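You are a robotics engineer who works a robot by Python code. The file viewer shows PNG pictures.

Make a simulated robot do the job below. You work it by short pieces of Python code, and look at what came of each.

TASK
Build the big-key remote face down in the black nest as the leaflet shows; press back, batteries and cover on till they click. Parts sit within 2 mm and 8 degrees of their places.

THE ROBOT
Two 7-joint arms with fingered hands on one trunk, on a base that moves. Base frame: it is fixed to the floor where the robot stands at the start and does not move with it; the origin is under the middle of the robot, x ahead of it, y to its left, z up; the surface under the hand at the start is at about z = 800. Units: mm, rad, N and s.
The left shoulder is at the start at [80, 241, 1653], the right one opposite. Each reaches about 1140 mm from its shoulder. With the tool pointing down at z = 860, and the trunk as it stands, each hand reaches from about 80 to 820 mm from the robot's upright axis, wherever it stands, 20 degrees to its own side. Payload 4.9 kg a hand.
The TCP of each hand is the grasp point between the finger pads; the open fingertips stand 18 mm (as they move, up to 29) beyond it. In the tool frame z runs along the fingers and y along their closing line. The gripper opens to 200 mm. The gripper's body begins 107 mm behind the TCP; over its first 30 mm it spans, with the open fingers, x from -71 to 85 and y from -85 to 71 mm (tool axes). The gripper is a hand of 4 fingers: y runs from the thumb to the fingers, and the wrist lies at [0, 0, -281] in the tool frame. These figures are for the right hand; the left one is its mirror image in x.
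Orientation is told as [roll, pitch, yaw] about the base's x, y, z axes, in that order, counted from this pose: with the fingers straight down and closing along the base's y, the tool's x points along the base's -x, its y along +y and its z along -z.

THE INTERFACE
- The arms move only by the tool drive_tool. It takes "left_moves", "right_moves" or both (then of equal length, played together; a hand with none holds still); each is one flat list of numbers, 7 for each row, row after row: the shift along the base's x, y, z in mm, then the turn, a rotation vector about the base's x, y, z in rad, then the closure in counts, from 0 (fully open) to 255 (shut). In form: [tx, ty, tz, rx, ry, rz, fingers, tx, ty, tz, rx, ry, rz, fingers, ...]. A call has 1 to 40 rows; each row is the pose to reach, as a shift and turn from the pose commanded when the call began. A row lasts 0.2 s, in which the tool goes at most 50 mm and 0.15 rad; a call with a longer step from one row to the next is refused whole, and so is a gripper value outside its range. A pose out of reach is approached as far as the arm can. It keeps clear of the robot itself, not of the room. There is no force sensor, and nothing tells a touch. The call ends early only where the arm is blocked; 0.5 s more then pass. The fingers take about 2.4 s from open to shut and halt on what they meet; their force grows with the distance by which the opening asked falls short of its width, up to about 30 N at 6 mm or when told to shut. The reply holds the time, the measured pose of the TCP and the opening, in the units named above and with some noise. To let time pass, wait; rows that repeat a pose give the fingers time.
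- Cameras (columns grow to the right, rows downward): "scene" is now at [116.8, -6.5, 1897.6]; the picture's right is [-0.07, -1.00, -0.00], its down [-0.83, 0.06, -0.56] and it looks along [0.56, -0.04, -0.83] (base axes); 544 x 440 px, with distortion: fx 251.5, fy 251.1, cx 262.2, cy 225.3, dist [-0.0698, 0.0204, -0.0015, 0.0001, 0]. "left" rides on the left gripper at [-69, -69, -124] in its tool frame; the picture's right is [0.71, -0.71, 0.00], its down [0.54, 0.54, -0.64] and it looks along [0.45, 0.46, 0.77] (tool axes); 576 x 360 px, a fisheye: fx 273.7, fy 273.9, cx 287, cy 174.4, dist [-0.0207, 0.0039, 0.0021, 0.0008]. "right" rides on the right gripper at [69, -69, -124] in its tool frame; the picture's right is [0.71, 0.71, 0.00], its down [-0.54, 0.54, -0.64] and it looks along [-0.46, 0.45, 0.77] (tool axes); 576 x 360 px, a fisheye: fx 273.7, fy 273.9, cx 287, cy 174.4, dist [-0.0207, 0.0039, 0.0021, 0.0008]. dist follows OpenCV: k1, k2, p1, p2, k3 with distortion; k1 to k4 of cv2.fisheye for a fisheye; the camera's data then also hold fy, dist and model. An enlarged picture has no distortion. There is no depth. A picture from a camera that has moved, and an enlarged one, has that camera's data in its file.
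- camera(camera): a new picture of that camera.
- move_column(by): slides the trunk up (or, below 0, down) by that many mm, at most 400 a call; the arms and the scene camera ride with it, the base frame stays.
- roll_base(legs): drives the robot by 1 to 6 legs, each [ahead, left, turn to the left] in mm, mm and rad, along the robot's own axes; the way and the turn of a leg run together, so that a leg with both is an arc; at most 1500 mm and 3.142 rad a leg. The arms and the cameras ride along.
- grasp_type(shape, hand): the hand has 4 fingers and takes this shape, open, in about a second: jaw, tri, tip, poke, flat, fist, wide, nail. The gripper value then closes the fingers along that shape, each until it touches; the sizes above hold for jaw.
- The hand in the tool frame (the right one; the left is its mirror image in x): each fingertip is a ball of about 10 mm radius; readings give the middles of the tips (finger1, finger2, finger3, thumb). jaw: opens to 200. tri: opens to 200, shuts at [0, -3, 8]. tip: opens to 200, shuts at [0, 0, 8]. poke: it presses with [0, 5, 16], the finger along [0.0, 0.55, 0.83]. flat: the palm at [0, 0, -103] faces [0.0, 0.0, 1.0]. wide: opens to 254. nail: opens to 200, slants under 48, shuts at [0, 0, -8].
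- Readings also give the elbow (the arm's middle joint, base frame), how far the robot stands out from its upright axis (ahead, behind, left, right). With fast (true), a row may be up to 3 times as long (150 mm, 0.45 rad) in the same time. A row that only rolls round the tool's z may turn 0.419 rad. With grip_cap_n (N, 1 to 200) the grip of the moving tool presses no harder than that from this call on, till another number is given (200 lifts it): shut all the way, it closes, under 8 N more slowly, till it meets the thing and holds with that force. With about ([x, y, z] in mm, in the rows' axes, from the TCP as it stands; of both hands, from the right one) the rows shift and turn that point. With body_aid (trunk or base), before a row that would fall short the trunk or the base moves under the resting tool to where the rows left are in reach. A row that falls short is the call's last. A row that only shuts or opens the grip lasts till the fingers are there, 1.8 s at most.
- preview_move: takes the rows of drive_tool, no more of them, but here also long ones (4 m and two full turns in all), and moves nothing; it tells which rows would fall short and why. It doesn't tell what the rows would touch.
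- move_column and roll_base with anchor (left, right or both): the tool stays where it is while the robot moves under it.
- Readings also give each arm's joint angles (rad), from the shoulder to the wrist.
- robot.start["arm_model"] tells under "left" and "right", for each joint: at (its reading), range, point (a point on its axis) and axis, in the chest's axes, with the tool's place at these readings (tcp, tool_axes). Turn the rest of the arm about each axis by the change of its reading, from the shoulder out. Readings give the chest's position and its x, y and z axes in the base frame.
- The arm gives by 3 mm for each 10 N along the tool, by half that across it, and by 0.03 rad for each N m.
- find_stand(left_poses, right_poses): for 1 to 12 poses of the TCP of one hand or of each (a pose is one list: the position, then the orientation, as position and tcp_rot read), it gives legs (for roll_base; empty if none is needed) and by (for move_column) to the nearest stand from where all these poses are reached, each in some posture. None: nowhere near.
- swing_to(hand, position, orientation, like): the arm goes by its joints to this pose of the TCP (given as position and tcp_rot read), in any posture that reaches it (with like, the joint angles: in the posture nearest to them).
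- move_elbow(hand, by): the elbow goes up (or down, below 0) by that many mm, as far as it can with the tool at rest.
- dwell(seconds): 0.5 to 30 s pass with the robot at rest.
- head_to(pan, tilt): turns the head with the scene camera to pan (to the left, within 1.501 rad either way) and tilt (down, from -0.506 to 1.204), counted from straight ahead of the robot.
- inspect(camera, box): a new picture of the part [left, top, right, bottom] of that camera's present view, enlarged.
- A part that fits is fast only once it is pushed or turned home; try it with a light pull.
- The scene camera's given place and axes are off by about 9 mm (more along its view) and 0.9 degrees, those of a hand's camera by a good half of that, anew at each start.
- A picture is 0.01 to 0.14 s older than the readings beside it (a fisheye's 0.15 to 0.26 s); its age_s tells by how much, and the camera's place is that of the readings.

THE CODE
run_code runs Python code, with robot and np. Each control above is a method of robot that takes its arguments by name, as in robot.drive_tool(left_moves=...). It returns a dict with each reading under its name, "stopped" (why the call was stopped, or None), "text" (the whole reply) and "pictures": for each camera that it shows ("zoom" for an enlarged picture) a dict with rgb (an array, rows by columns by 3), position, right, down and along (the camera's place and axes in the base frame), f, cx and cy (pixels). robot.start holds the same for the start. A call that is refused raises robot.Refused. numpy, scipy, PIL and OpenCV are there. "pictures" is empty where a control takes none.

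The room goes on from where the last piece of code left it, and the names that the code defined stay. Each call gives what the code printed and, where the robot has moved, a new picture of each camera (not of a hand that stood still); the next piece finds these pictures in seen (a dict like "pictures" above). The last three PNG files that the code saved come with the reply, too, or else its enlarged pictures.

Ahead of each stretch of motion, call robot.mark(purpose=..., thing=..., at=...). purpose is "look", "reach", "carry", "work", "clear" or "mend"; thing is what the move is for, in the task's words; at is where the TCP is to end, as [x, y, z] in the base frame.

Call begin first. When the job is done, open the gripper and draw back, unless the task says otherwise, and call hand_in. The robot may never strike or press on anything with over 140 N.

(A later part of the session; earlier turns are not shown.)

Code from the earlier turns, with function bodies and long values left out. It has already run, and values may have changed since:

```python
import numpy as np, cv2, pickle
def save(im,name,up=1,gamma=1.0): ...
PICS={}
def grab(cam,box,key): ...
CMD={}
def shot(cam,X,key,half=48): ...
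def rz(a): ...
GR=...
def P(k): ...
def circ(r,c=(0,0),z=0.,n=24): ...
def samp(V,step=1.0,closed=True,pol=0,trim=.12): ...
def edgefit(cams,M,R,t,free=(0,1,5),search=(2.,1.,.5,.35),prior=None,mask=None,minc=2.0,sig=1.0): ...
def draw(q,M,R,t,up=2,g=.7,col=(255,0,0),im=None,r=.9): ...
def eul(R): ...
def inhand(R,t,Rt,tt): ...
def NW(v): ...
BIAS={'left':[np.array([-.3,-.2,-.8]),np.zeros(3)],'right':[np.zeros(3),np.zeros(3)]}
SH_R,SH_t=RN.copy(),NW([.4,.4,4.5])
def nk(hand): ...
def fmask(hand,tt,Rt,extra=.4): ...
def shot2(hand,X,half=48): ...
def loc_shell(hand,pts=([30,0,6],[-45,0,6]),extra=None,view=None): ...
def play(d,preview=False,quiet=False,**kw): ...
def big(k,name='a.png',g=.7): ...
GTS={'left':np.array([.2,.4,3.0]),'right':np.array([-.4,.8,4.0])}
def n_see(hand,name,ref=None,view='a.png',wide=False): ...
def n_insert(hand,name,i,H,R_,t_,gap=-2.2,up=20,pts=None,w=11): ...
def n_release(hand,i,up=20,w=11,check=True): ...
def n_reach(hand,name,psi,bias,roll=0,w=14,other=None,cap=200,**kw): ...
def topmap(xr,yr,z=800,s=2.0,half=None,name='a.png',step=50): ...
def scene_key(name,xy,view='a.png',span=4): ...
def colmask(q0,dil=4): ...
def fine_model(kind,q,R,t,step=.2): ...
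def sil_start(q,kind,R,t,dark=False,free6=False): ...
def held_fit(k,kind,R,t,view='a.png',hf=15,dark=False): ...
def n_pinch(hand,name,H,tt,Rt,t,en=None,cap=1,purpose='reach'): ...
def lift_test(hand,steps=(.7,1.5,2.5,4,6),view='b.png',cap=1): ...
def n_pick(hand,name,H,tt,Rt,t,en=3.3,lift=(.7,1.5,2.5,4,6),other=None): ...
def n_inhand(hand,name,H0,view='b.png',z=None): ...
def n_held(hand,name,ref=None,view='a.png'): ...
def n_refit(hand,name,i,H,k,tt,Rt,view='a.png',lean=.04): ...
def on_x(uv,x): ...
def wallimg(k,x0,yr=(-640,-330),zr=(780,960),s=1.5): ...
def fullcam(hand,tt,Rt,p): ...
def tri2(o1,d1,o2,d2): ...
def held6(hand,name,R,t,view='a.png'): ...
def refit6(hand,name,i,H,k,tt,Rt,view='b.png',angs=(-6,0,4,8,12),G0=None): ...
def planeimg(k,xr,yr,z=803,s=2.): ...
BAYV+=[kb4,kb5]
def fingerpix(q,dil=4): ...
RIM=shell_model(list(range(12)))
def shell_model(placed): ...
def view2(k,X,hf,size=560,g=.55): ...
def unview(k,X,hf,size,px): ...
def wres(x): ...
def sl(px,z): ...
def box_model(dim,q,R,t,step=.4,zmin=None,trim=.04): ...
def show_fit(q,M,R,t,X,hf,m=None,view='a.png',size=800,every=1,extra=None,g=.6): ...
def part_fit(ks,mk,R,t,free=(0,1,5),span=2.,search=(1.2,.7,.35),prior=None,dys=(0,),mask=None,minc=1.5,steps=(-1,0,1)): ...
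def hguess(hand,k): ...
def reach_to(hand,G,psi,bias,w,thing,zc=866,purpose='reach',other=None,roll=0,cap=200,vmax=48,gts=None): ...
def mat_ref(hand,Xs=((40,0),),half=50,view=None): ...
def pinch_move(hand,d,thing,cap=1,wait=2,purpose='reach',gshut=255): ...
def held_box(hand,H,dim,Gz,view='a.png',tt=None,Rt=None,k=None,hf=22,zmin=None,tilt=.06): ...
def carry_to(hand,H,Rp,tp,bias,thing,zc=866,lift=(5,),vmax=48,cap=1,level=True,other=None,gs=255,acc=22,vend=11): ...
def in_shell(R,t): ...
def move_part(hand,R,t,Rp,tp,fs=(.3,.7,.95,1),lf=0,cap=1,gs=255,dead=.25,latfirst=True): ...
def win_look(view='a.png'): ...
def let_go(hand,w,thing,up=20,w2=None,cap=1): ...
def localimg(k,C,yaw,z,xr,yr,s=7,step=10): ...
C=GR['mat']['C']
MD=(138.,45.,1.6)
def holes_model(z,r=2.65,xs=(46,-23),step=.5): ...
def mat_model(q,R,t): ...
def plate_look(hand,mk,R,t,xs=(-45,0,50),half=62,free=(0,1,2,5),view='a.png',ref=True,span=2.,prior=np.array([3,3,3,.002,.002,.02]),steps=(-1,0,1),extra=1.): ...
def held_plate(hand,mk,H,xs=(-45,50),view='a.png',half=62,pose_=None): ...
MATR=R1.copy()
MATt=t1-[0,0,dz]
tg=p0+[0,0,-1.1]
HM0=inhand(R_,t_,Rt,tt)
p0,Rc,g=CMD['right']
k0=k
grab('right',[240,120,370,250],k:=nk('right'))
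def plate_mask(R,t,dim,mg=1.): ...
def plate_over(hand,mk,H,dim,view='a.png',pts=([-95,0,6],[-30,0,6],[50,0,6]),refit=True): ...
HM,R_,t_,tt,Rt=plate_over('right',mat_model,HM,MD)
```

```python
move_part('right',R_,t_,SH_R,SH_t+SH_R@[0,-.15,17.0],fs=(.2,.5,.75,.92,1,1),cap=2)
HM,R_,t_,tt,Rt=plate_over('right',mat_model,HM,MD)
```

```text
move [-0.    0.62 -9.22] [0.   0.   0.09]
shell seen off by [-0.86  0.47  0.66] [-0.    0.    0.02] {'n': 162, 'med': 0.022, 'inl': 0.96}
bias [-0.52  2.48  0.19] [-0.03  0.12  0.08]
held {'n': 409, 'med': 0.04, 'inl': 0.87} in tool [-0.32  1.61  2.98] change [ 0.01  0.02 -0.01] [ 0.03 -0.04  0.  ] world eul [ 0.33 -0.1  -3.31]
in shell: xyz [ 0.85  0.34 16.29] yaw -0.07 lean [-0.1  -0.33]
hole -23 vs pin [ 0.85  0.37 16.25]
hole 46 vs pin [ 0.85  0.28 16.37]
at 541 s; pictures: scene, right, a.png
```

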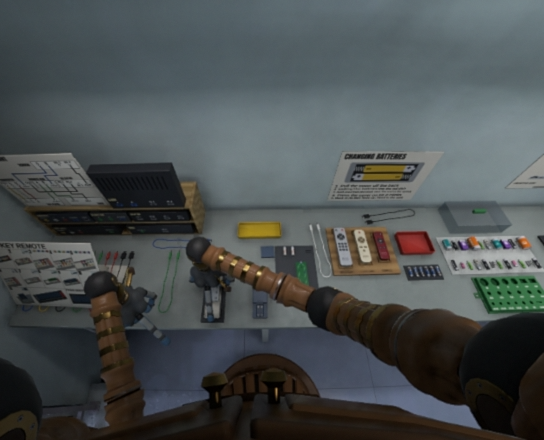

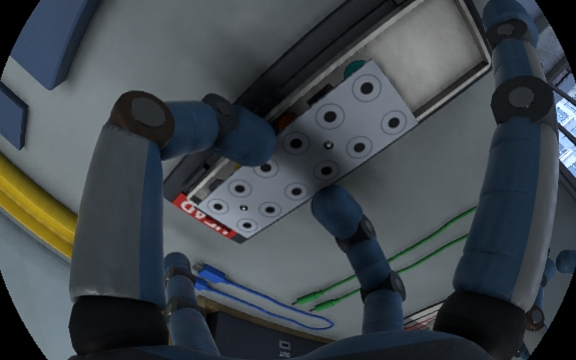

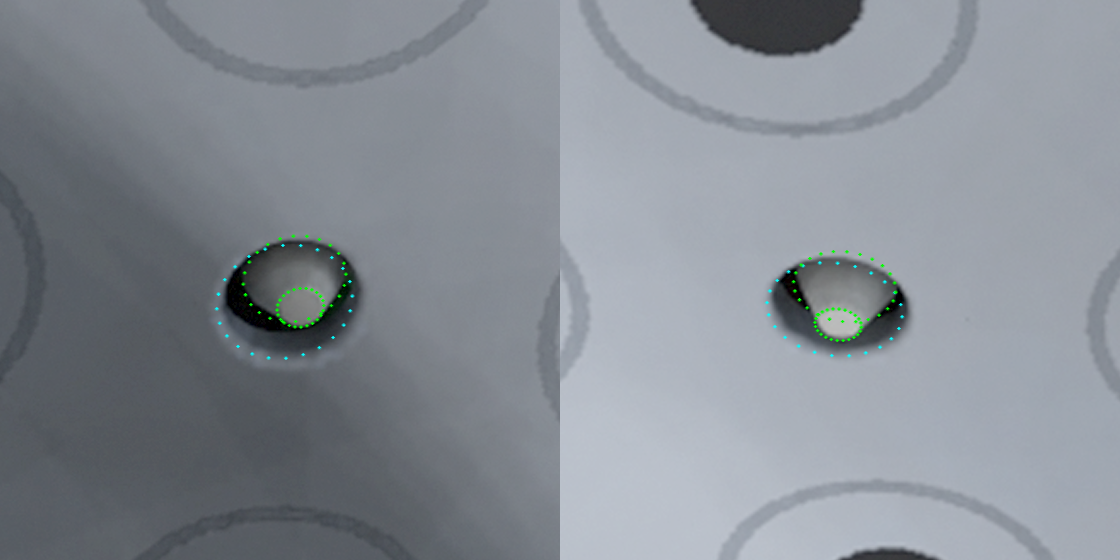

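```python
move_part('right',R_,t_,R_,t_+SH_R@[-.55,-.15,-4.7],fs=(.2,.55,.85,1,1),cap=2,dead=.1)
HM,R_,t_,tt,Rt=plate_over('right',mat_model,HM,MD,view='b.png')
if abs((SH_R.T@(t_-SH_t))[2]-11.6)<1.2:
    let_go('right',46,'mat',up=22,cap=2)
    tt,Rt=loc_shell('right',pts=([-95,0,6],[-30,0,6],[50,0,6]),extra=plate_mask(SH_R,SH_t+[0,0,10.6],MD,1.5))
    H_=inhand(SH_R,SH_t+[0,0,10.6],Rt,tt); _,R_,t_=held_plate('right',mat_model,H_,pose_=(tt,Rt)); in_shell(R_,t_)
```

```text
move [-0.56 -0.12 -4.7 ] [0. 0. 0.]
shell seen off by [-0.25  0.65 -0.43] [0.07 0.01 0.03] {'n': 215, 'med': 0.018, 'inl': 1.0}
bias [-1.01  2.51  0.43] [-0.09  0.13  0.07]
held {'n': 383, 'med': 0.041, 'inl': 0.86} in tool [-0.49  1.63  3.04] change [-0.17  0.01  0.06] [ 0.04 -0.16  0.02] world eul [ 0.32 -0.26 -3.3 ]
in shell: xyz [-0.03  0.2  11.77] yaw -0.07 lean [-0.26 -0.32]
hole -23 vs pin [-0.03  0.23 11.67]
hole 46 vs pin [-0.03  0.15 11.98]
shell seen off by [-0.38  0.43  0.34] [0.01 0.08 0.08] {'n': 358, 'med': 0.029, 'inl': 1.0}
bias [-0.96  2.04 -0.05] [0.04 0.   0.04]
held {'n': 393, 'med': 0.036, 'inl': 0.87} in tool [-0.3   1.76 26.02] change [ 0.14 -0.1   0.28] [ 0.07 -0.43  0.29] world eul [ 0.09 -0.43 -2.95]
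in shell: xyz [-0.14 -0.11 10.32] yaw 0.29 lean [-0.43 -0.1 ]
at 544 s; pictures: scene, right, b.png, a.png
```

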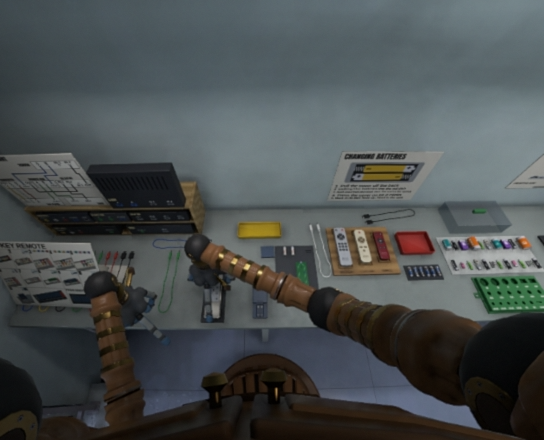

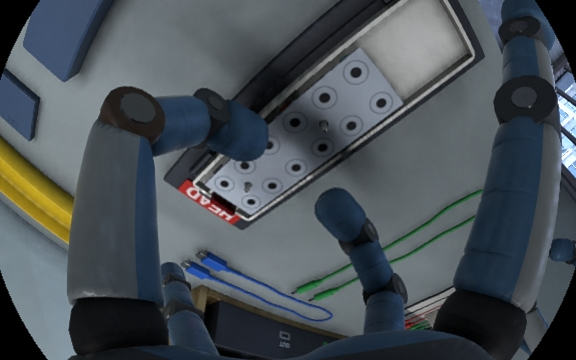

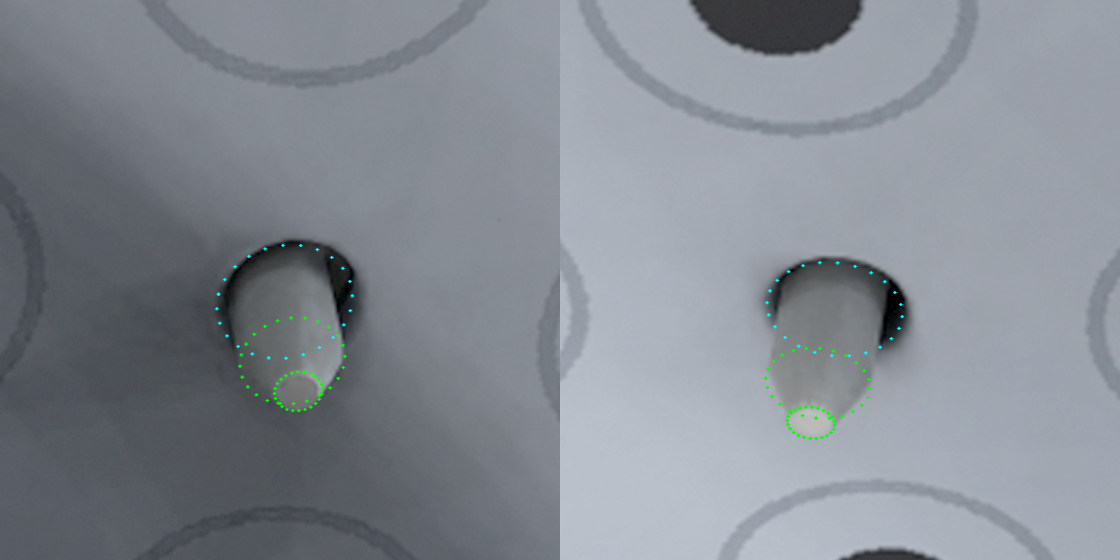

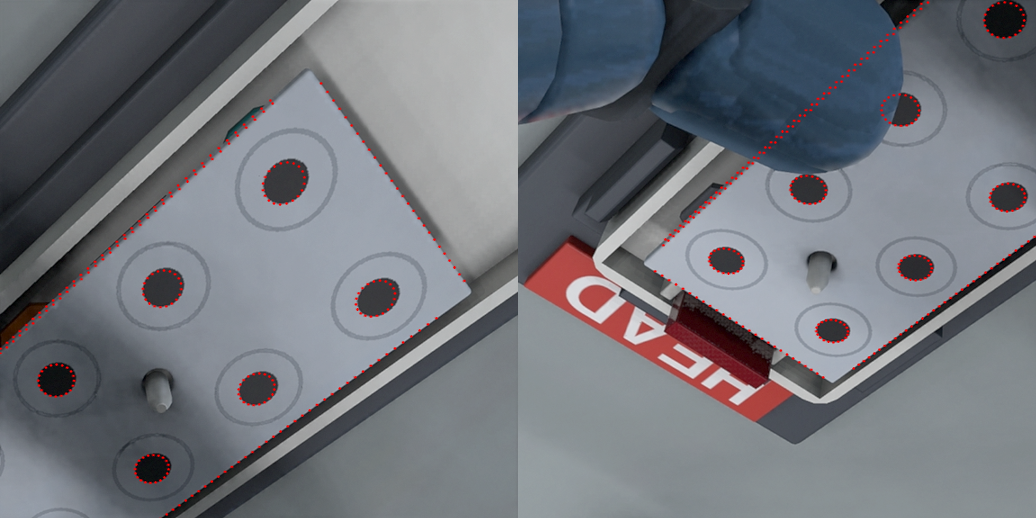

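```python
BD=(138.,45.,1.6); Bt=np.r_[(C+rz(GR['mat']['yaw'])@[14.8,-69.2,0])[:2],808.5]; BR=rz(np.radians(-2.9))
def board_model(q,R,t): return np.vstack([holes_model(1.6,r=2.7,step=.4),box_model(BD,q,R,t,step=.8)])
reach_to('right',Bt+[0,0,1.6+7],-2.9,(-1.8,2,-.3),47,'circuit board',zc=866)
R1,t1,tt,Rt=plate_look('right',board_model,BR,Bt,ref=False); print('G in board frame',R1.T@(tt+Rt@GTS['right']-t1))
ks=[shot2('right',t1+R1@[x,0,0],62) for x in (-40,45)]
save(np.vstack([localimg(k_,t1,eul(R1)[2],t1[2]+1.6,(-80,85),(-30,30)) for k_ in ks]),'b.png')
```

```text
right t 547.1 pos [ 898.5 -173.9  822.6] err [-0.45  2.91  1.2 ] rpy [ 0.06  0.29 -2.98] rerr [ 0.07  0.28 -0.08] w 46.9 q [0.557, -0.073, -0.625, 1.703, -0.04, -1.646, -1.456] chestz 1562.8
  tips [[146.2, -0.9, -12.9], [0.4, 32.2, -8.5], [-145.6, -0.2, -12.6], [0.2, -32.9, -7.9]]
14 rows
plate off by [ 1.28 -0.22 -1.2 ] [0.   0.   0.19] {'n': 568, 'med': 0.027, 'inl': 0.92}
G in board frame [-1.47  0.74 10.61]
at 547 s; pictures: scene, right, a.png, b.png
```

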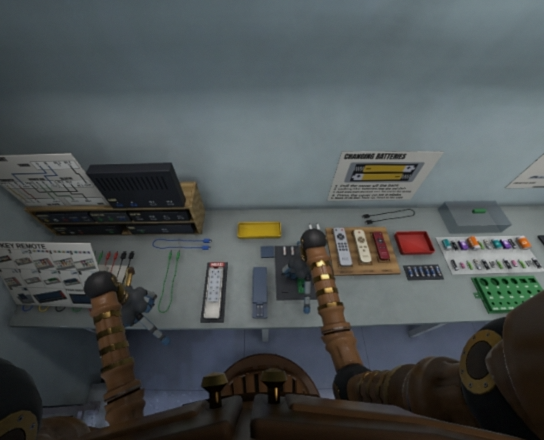

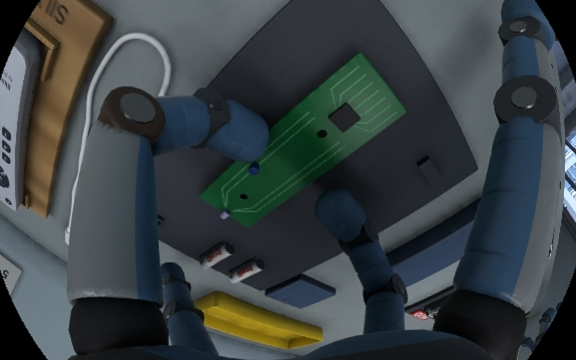

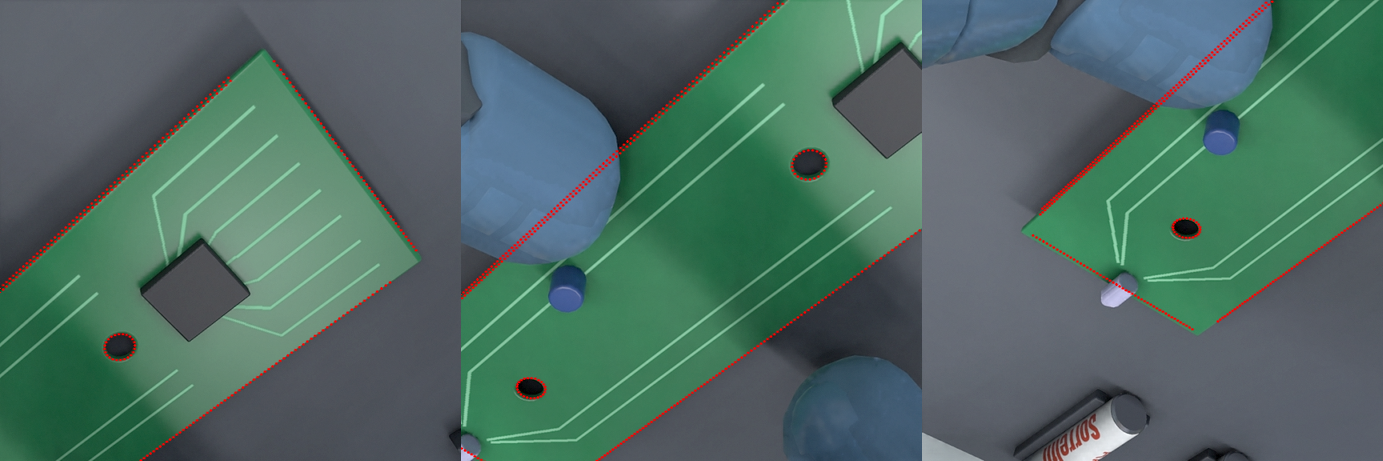

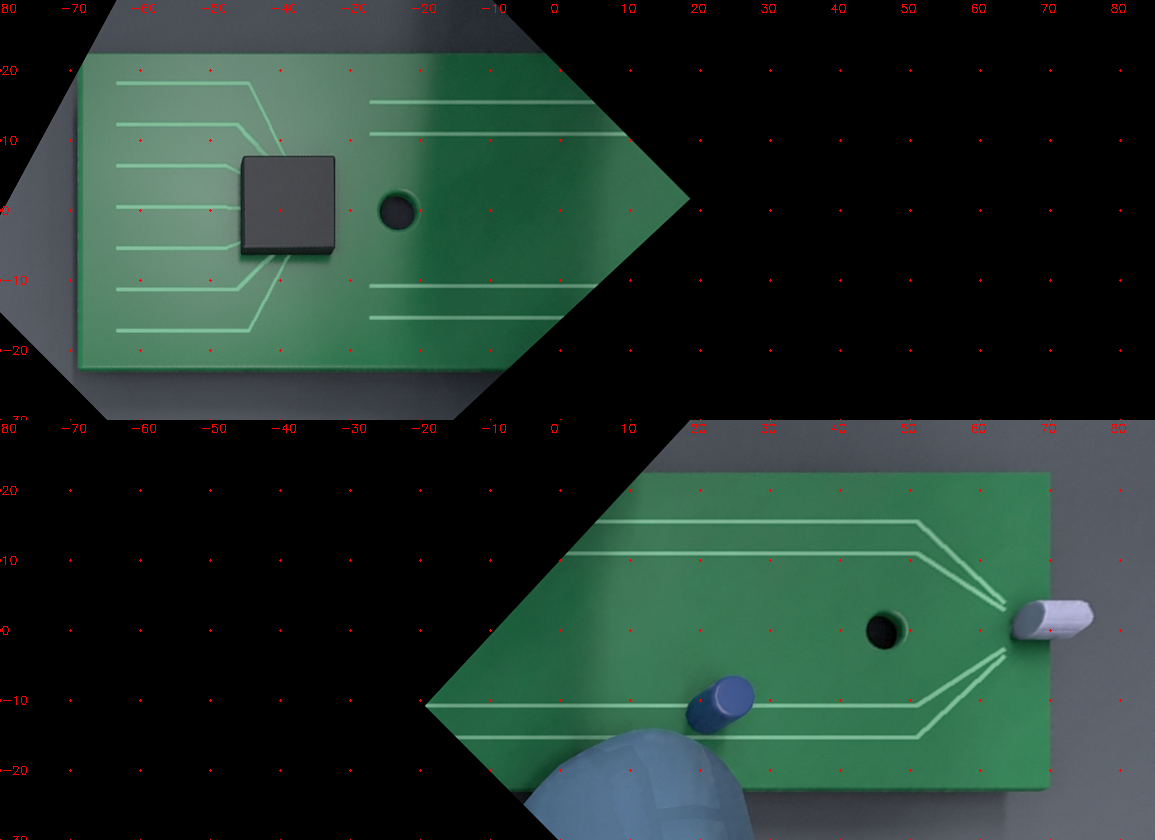

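```python
def board_model(q,R,t):
    O=samp(np.array([[-69,-22.5,1.6],[69,-22.5,1.6],[69,22.5,1.6],[-69,22.5,1.6]]),.8,trim=.03); o=R.T@(q['position']-t); n=np.cross(O[:,3:6],[0,0,1.]); far=(n*(o-O[:,:3])).sum(1)<0
    B=O[~far].copy(); B[:,2]=0; return np.vstack([holes_model(1.6,r=2.7,step=.2),O[far],B[::2]])
R1,t1,tt,Rt=plate_look('right',board_model,R1,t1+[0,0,.6],ref=False,span=.5,view=None); Gm=R1.T@(tt+Rt@GTS['right']-t1); print('G in board frame',Gm); BR=R1; Bt=t1-[0,0,t1[2]-808.5]
p0,Rc,g=CMD['right']; d=R1@(np.array([0,0,-0.1])-Gm); lat=np.r_[d[:2],0]; robot.mark(purpose='reach',thing='circuit board',at=[float(v) for v in p0+d])
play({'right':[(p0+lat+[0,0,d[2]*f_],Rc,g) for f_ in (.45,.9,1)]},quiet=True)
R1,t1,tt,Rt=plate_look('right',board_model,BR,Bt,ref=False,span=1); Gm=R1.T@(tt+Rt@GTS['right']-t1); print('G in board frame',Gm)
```

```text
plate off by [-0.02 -0.26 -0.16] [ 0.    0.   -0.01] {'n': 686, 'med': 0.051, 'inl': 0.78}
G in board frame [-1.46  1.   10.17]
plate off by [-0.13 -0.32 -2.61] [0.   0.   0.08] {'n': 676, 'med': 0.046, 'inl': 0.81}
G in board frame [-0.09 -0.5   1.15]
at 548 s; pictures: scene, right, a.png
```

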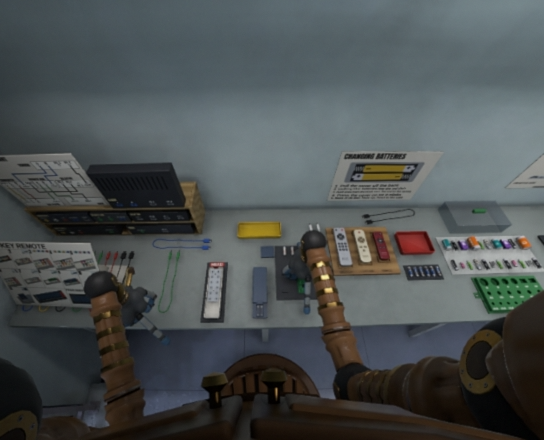

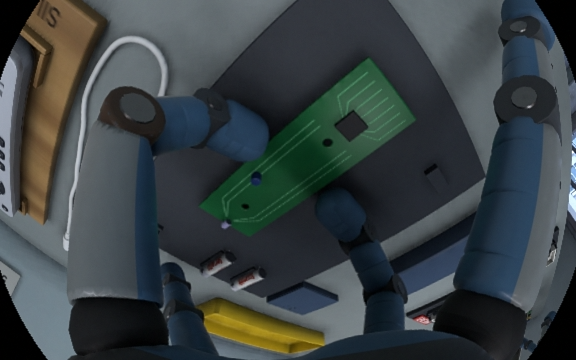

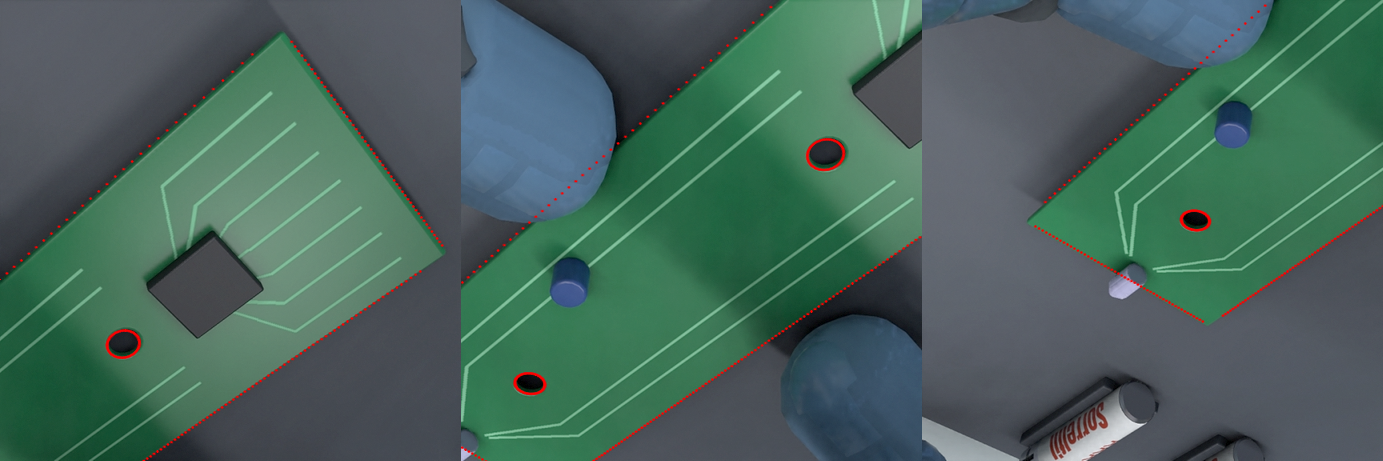

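```python
p0,Rc,g=CMD['right']; tg=p0+[0,0,-1.0]; tB=t1.copy()
play({'right':[(tg,Rc,g),(tg,Rc,255),(tg,Rc,255),(tg,Rc,255)]},grip_cap_n=2)
HB0=inhand(R1,t1+[0,0,1.5],Rt,tt); HBd,R_,t_=held_plate('right',board_model,HB0,view=None)
grab('right',[240,120,370,250],k0:=nk('right'))
robot.mark(purpose='carry',thing='circuit board',at=[float(v) for v in tg+[0,0,4]])
play({'right':[(tg+[0,0,z_],Rc,255) for z_ in (.3,.6,.9,1.3,1.7,2.2,3,4)]},grip_cap_n=2)
HBd,R_,t_=held_plate('right',board_model,HBd)
grab('right',[240,120,370,250],k:=nk('right')); save(np.hstack([(255*(PICS[k_]['rgb']/255.)**.6).astype(np.uint8) for k_ in (k0,k)]),'b.png')
```

```text
right t 550.0 pos [ 901.8 -177.3  811. ] err [1.43 0.58 0.87] rpy [ 0.    0.11 -3.04] rerr [ 0.01  0.11 -0.14] w 37.3 q [0.555, -0.068, -0.621, 1.67, -0.038, -1.616, -1.454] chestz 1562.9
  tips [[137.0, -0.3, -6.5], [-0.4, 27.8, -8.0], [-137.5, -0.4, -4.9], [-0.2, -27.7, -8.4]]
held {'n': 414, 'med': 0.035, 'inl': 0.9} in tool [-1.32  2.29  3.33] change [-0.94  0.29 -0.32] [-0.46 -0.72 -0.58] world eul [-0.49 -0.83 -3.3 ]
right t 552.0 pos [ 899.7 -178.1  814.1] err [-0.67 -0.22 -0.03] rpy [ 0.    0.11 -3.04] rerr [ 0.01  0.11 -0.14] w 37.1 q [0.555, -0.068, -0.62, 1.681, -0.038, -1.625, -1.456] chestz 1562.8
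  tips [[136.2, 0.0, -5.8], [-0.4, 27.8, -8.0], [-137.5, -0.4, -4.9], [0.1, -28.0, -7.2]]
held {'n': 413, 'med': 0.029, 'inl': 0.9} in tool [-1.33  2.11  3.4 ] change [-0.01 -0.18  0.07] [ 0.55  0.34 -0.02] world eul [ 0.05 -0.44 -3.34]
at 552 s; pictures: scene, right, a.png, b.png
```

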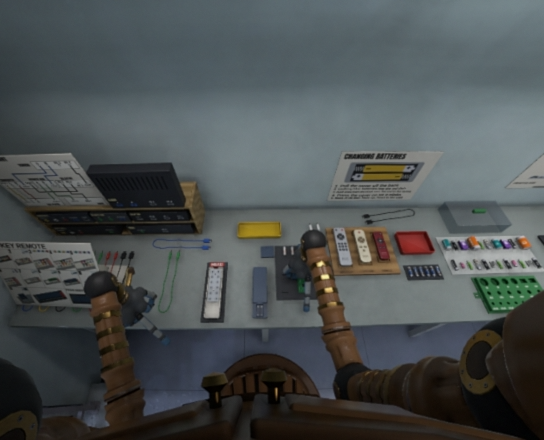

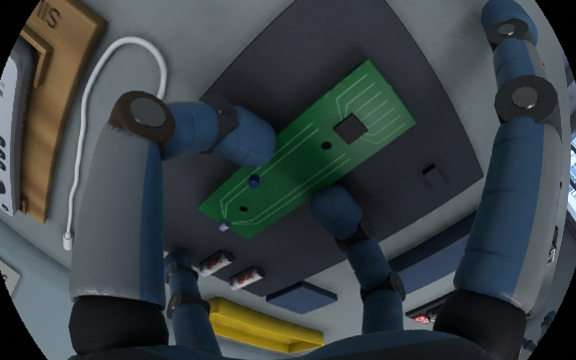

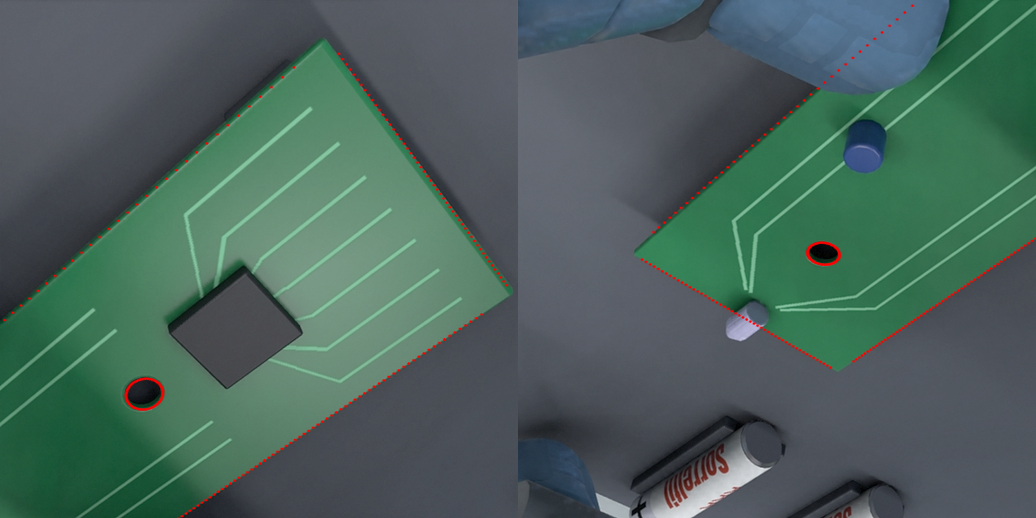

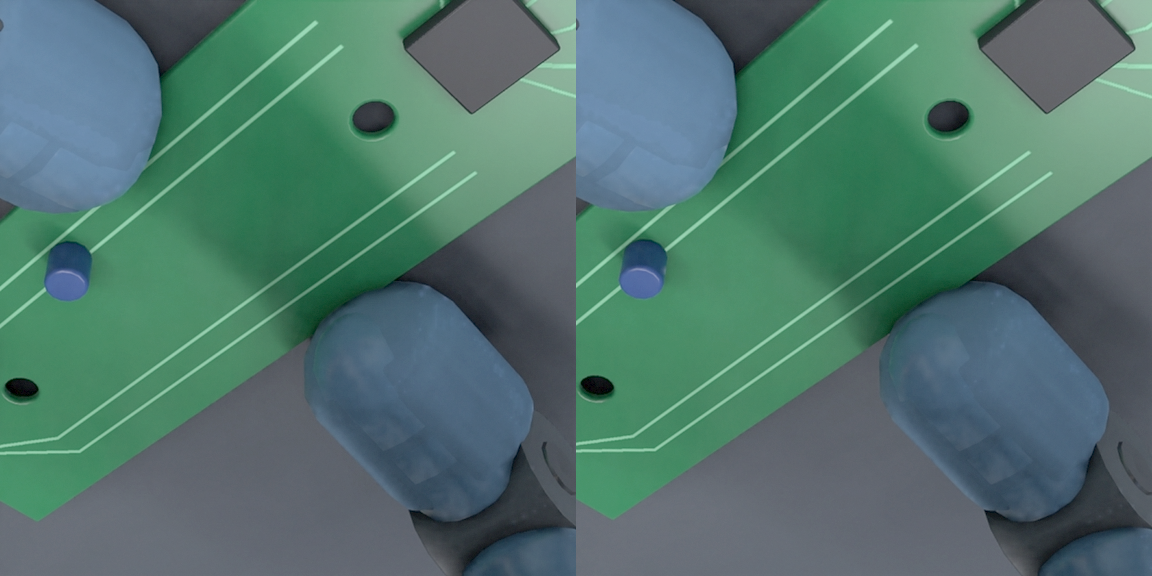

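```python
def shell_model(placed): return RIM
carry_to('right',HBd,SH_R,SH_t+SH_R@[0,0,25],(-1,2.4,.3),'circuit board',zc=858,lift=(2,7,15),cap=2,vmax=44,acc=16)
HBd,R_,t_,tt,Rt=plate_over('right',board_model,HBd,BD)
```

```text
to [884.49 184.3  841.84] [ 0.    0.   -2.92]
right t 555.6 pos [885.  185.9 841.7] err [ 0.51  1.6  -0.14] rpy [ 0.    0.23 -3.04] rerr [ 0.01  0.23 -0.12] w 37.1 q [-0.124, 0.408, -0.958, 1.33, 0.332, -1.573, -0.475] chestz 1563.5
  tips [[136.2, 0.0, -5.8], [-0.4, 27.8, -8.0], [-137.5, -0.4, -4.9], [0.1, -28.0, -7.2]]
17 rows
shell seen off by [-0.89  0.51 -1.14] [0.   0.08 0.07] {'n': 166, 'med': 0.021, 'inl': 1.0}
bias [-0.06  2.36  1.27] [ 0.01  0.08 -0.14]
held {'n': 384, 'med': 0.036, 'inl': 0.92} in tool [-1.31  2.13  3.39] change [ 0.02  0.02 -0.01] [ 0.27 -0.13 -0.16] world eul [ 0.33 -0.6  -3.53]
in shell: xyz [ 0.92  0.03 25.98] yaw -0.30 lean [-0.6  -0.32]
hole -23 vs pin [ 0.92  0.15 25.74]
hole 46 vs pin [ 0.91 -0.21 26.46]
at 556 s; pictures: scene, right, a.png
```

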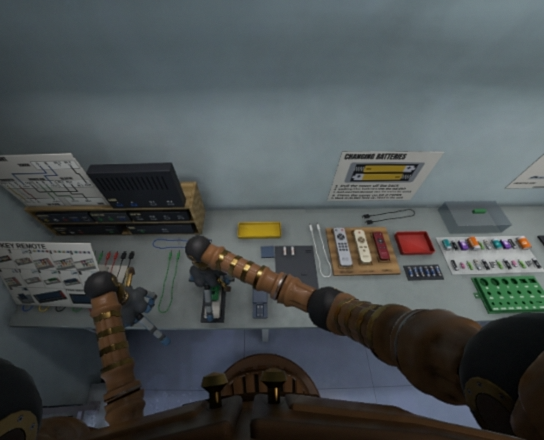

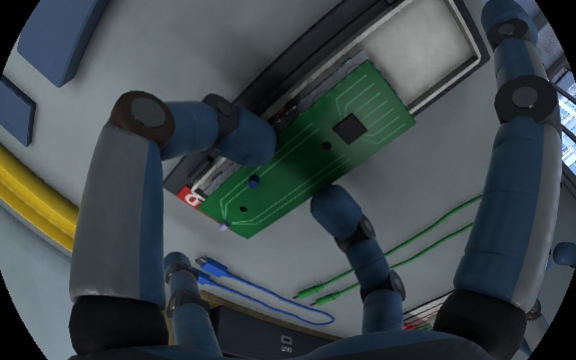

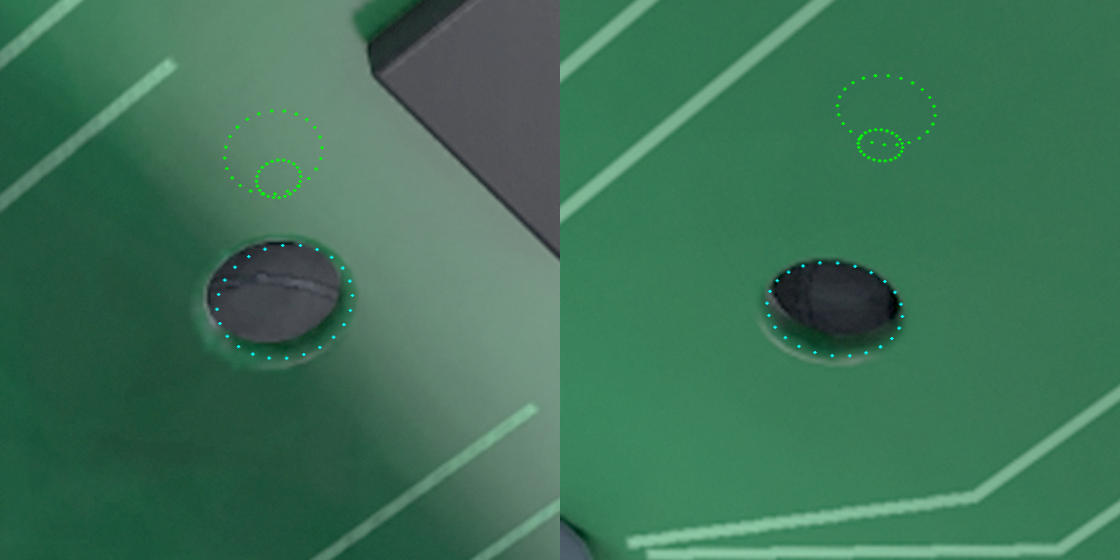

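```python
move_part('right',R_,t_,SH_R,SH_t+SH_R@[-.2,.1,16.8],fs=(.2,.5,.75,.92,1,1),cap=2)
HBd,R_,t_,tt,Rt=plate_over('right',board_model,HBd,BD)
```

```text
move [-1.1   0.   -9.18] [0.  0.  0.3]
shell seen off by [-0.31 -0.35 -0.04] [-0.   -0.01  0.16] {'n': 152, 'med': 0.016, 'inl': 0.99}
bias [-0.19  2.76  0.17] [-0.02  0.13 -0.51]
held {'n': 311, 'med': 0.034, 'inl': 0.88} in tool [-1.63  2.9   3.44] change [-0.32  0.76  0.05] [4.74 0.39 0.3 ] world eul [ 5.    0.14 -3.34]
in shell: xyz [-0.02  1.12 15.65] yaw -0.11 lean [ 0.13 -5.  ]
hole -23 vs pin [-0.02  1.16 15.71]
hole 46 vs pin [-0.02  1.03 15.54]
at 557 s; pictures: scene, right, a.png
```

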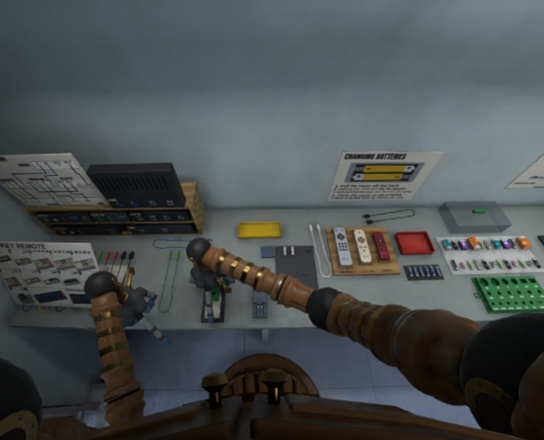

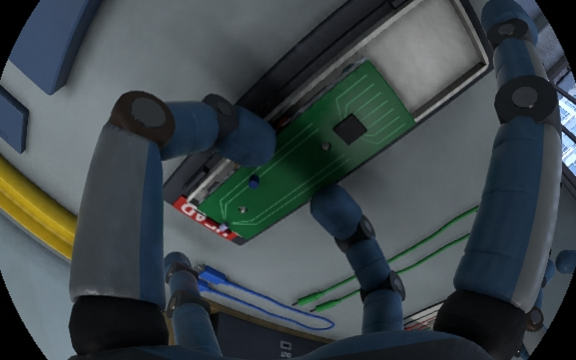

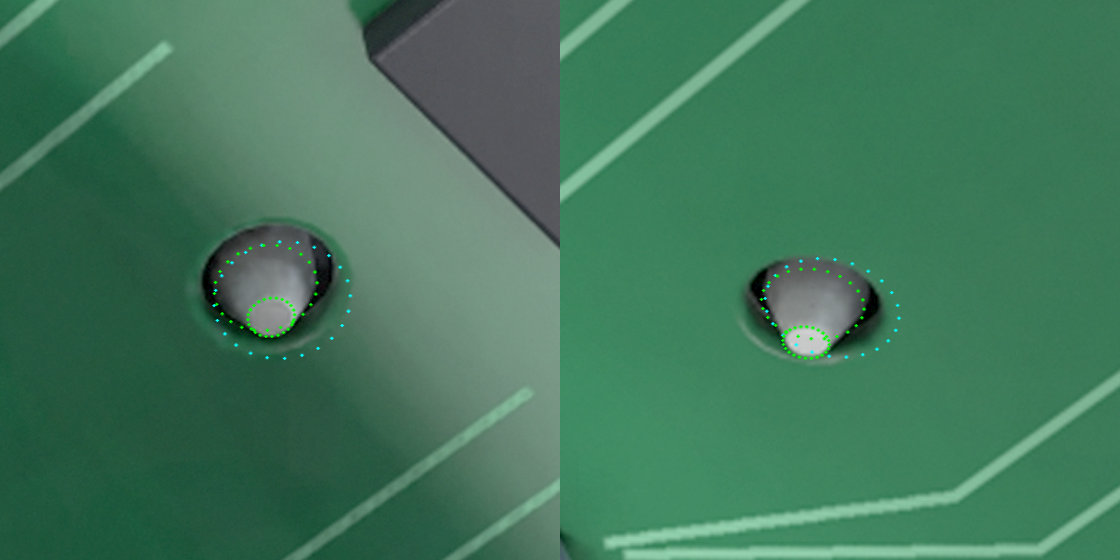

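```python
p0,Rc,g=CMD['right']; play({'right':[(p0+[0,0,-z_],Rc,255) for z_ in (.8,1.7,2.0)]},grip_cap_n=2,quiet=True)
let_go('right',46,'circuit board',up=22,cap=2)
tt,Rt=loc_shell('right',pts=([-95,0,6],[-30,0,6],[50,0,6]),extra=plate_mask(SH_R,SH_t+[0,0,10.6],(138,45,3.2),1.5))
ks=[shot2('right',NW([x,0,13]),62) for x in (-45,50)]; qs=[P(k_) for k_ in ks]; fm_=fmask('right',tt,Rt,1)
for z in (12.,13.,14.):
    R,t=SH_R,SH_t+[0,0,z]; M=board_model(qs[0],R,t); R,t,i=edgefit(qs,M,R,t,free=(0,1,2,5),search=(1,.6,.35),mask=fm_,minc=3,prior=np.array([1,1,1,.01,.01,.02])); R,t,i=edgefit(qs,M,R,t,free=(0,1,2,4,5),search=(.5,.3),mask=fm_,minc=3); print(i,end=' '); in_shell(R,t)
save(np.hstack([draw(q_,M,R,t,up=1.1,r=.6) for q_ in qs]),'a.png')
kw=shot2('right',NW([70,0,13]),30); big(kw,'b.png')
```

```text
shell seen off by [ 0.06 -0.02  0.28] [ 0.09 -0.07  0.09] {'n': 282, 'med': 0.024, 'inl': 1.0}
bias [-0.89  3.75 -0.34] [-0.04  0.09 -0.44]
{'n': 342, 'med': 0.04, 'inl': 0.79} in shell: xyz [ 0.13  0.43 12.44] yaw 0.12 lean [0.23 0.01]
{'n': 342, 'med': 0.031, 'inl': 0.79} in shell: xyz [ 0.11  0.2  12.79] yaw 0.29 lean [0.49 0.03]
{'n': 327, 'med': 0.024, 'inl': 0.87} in shell: xyz [ 0.16 -0.56 13.94] yaw 0.19 lean [0.39 0.02]
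at 561 s; pictures: scene, right, a.png, b.png
```

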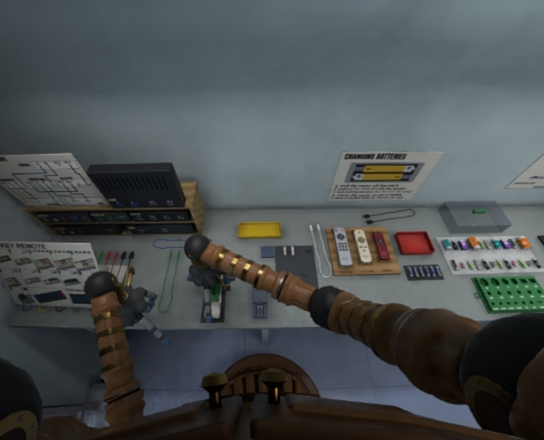

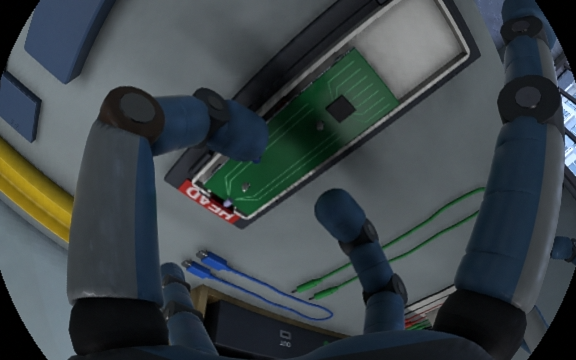

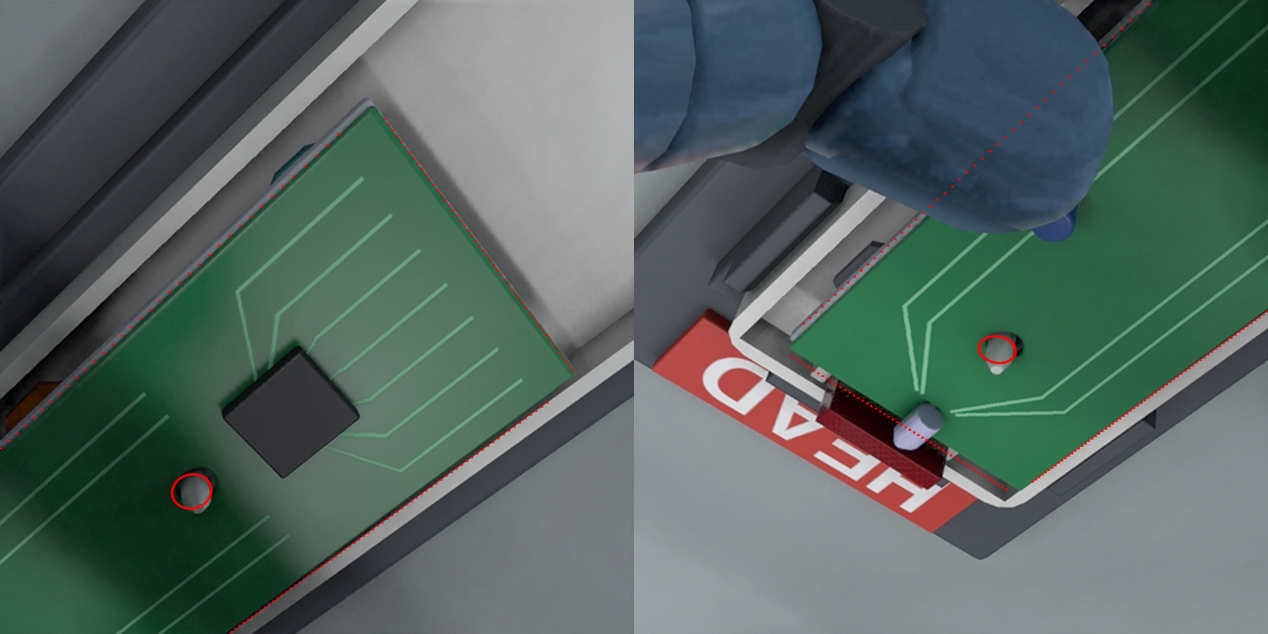

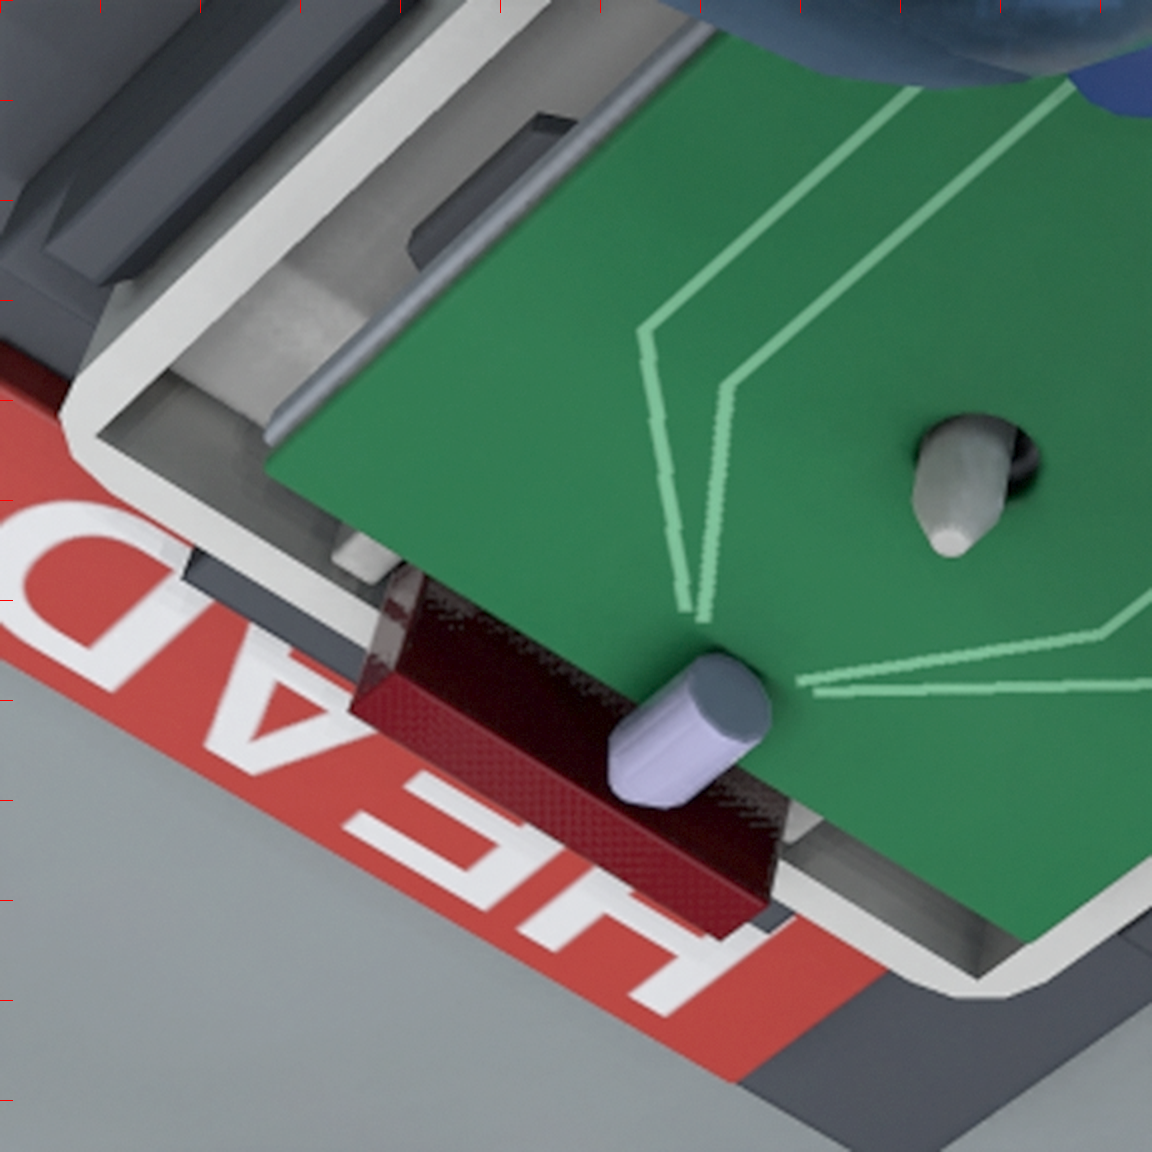

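```python
BKc=np.array([852.5,5.,799.45]); ksA=nk('scene'); shot('scene',BKc+[-55,0,10],ksA,half=20); ksB=nk('scene'); shot('scene',BKc+[50,0,10],ksB,half=20)
kh=shot2('right',BKc+[80,0,10],60)
save(np.hstack([(255*(PICS[k_]['rgb']/255.)**.6).astype(np.uint8) for k_ in (ksA,ksB)]),'a.png'); big(kh,'b.png'); big(BAYV[3],'c.png')
```

```text
at 561 s; pictures: a.png, b.png, c.png
```

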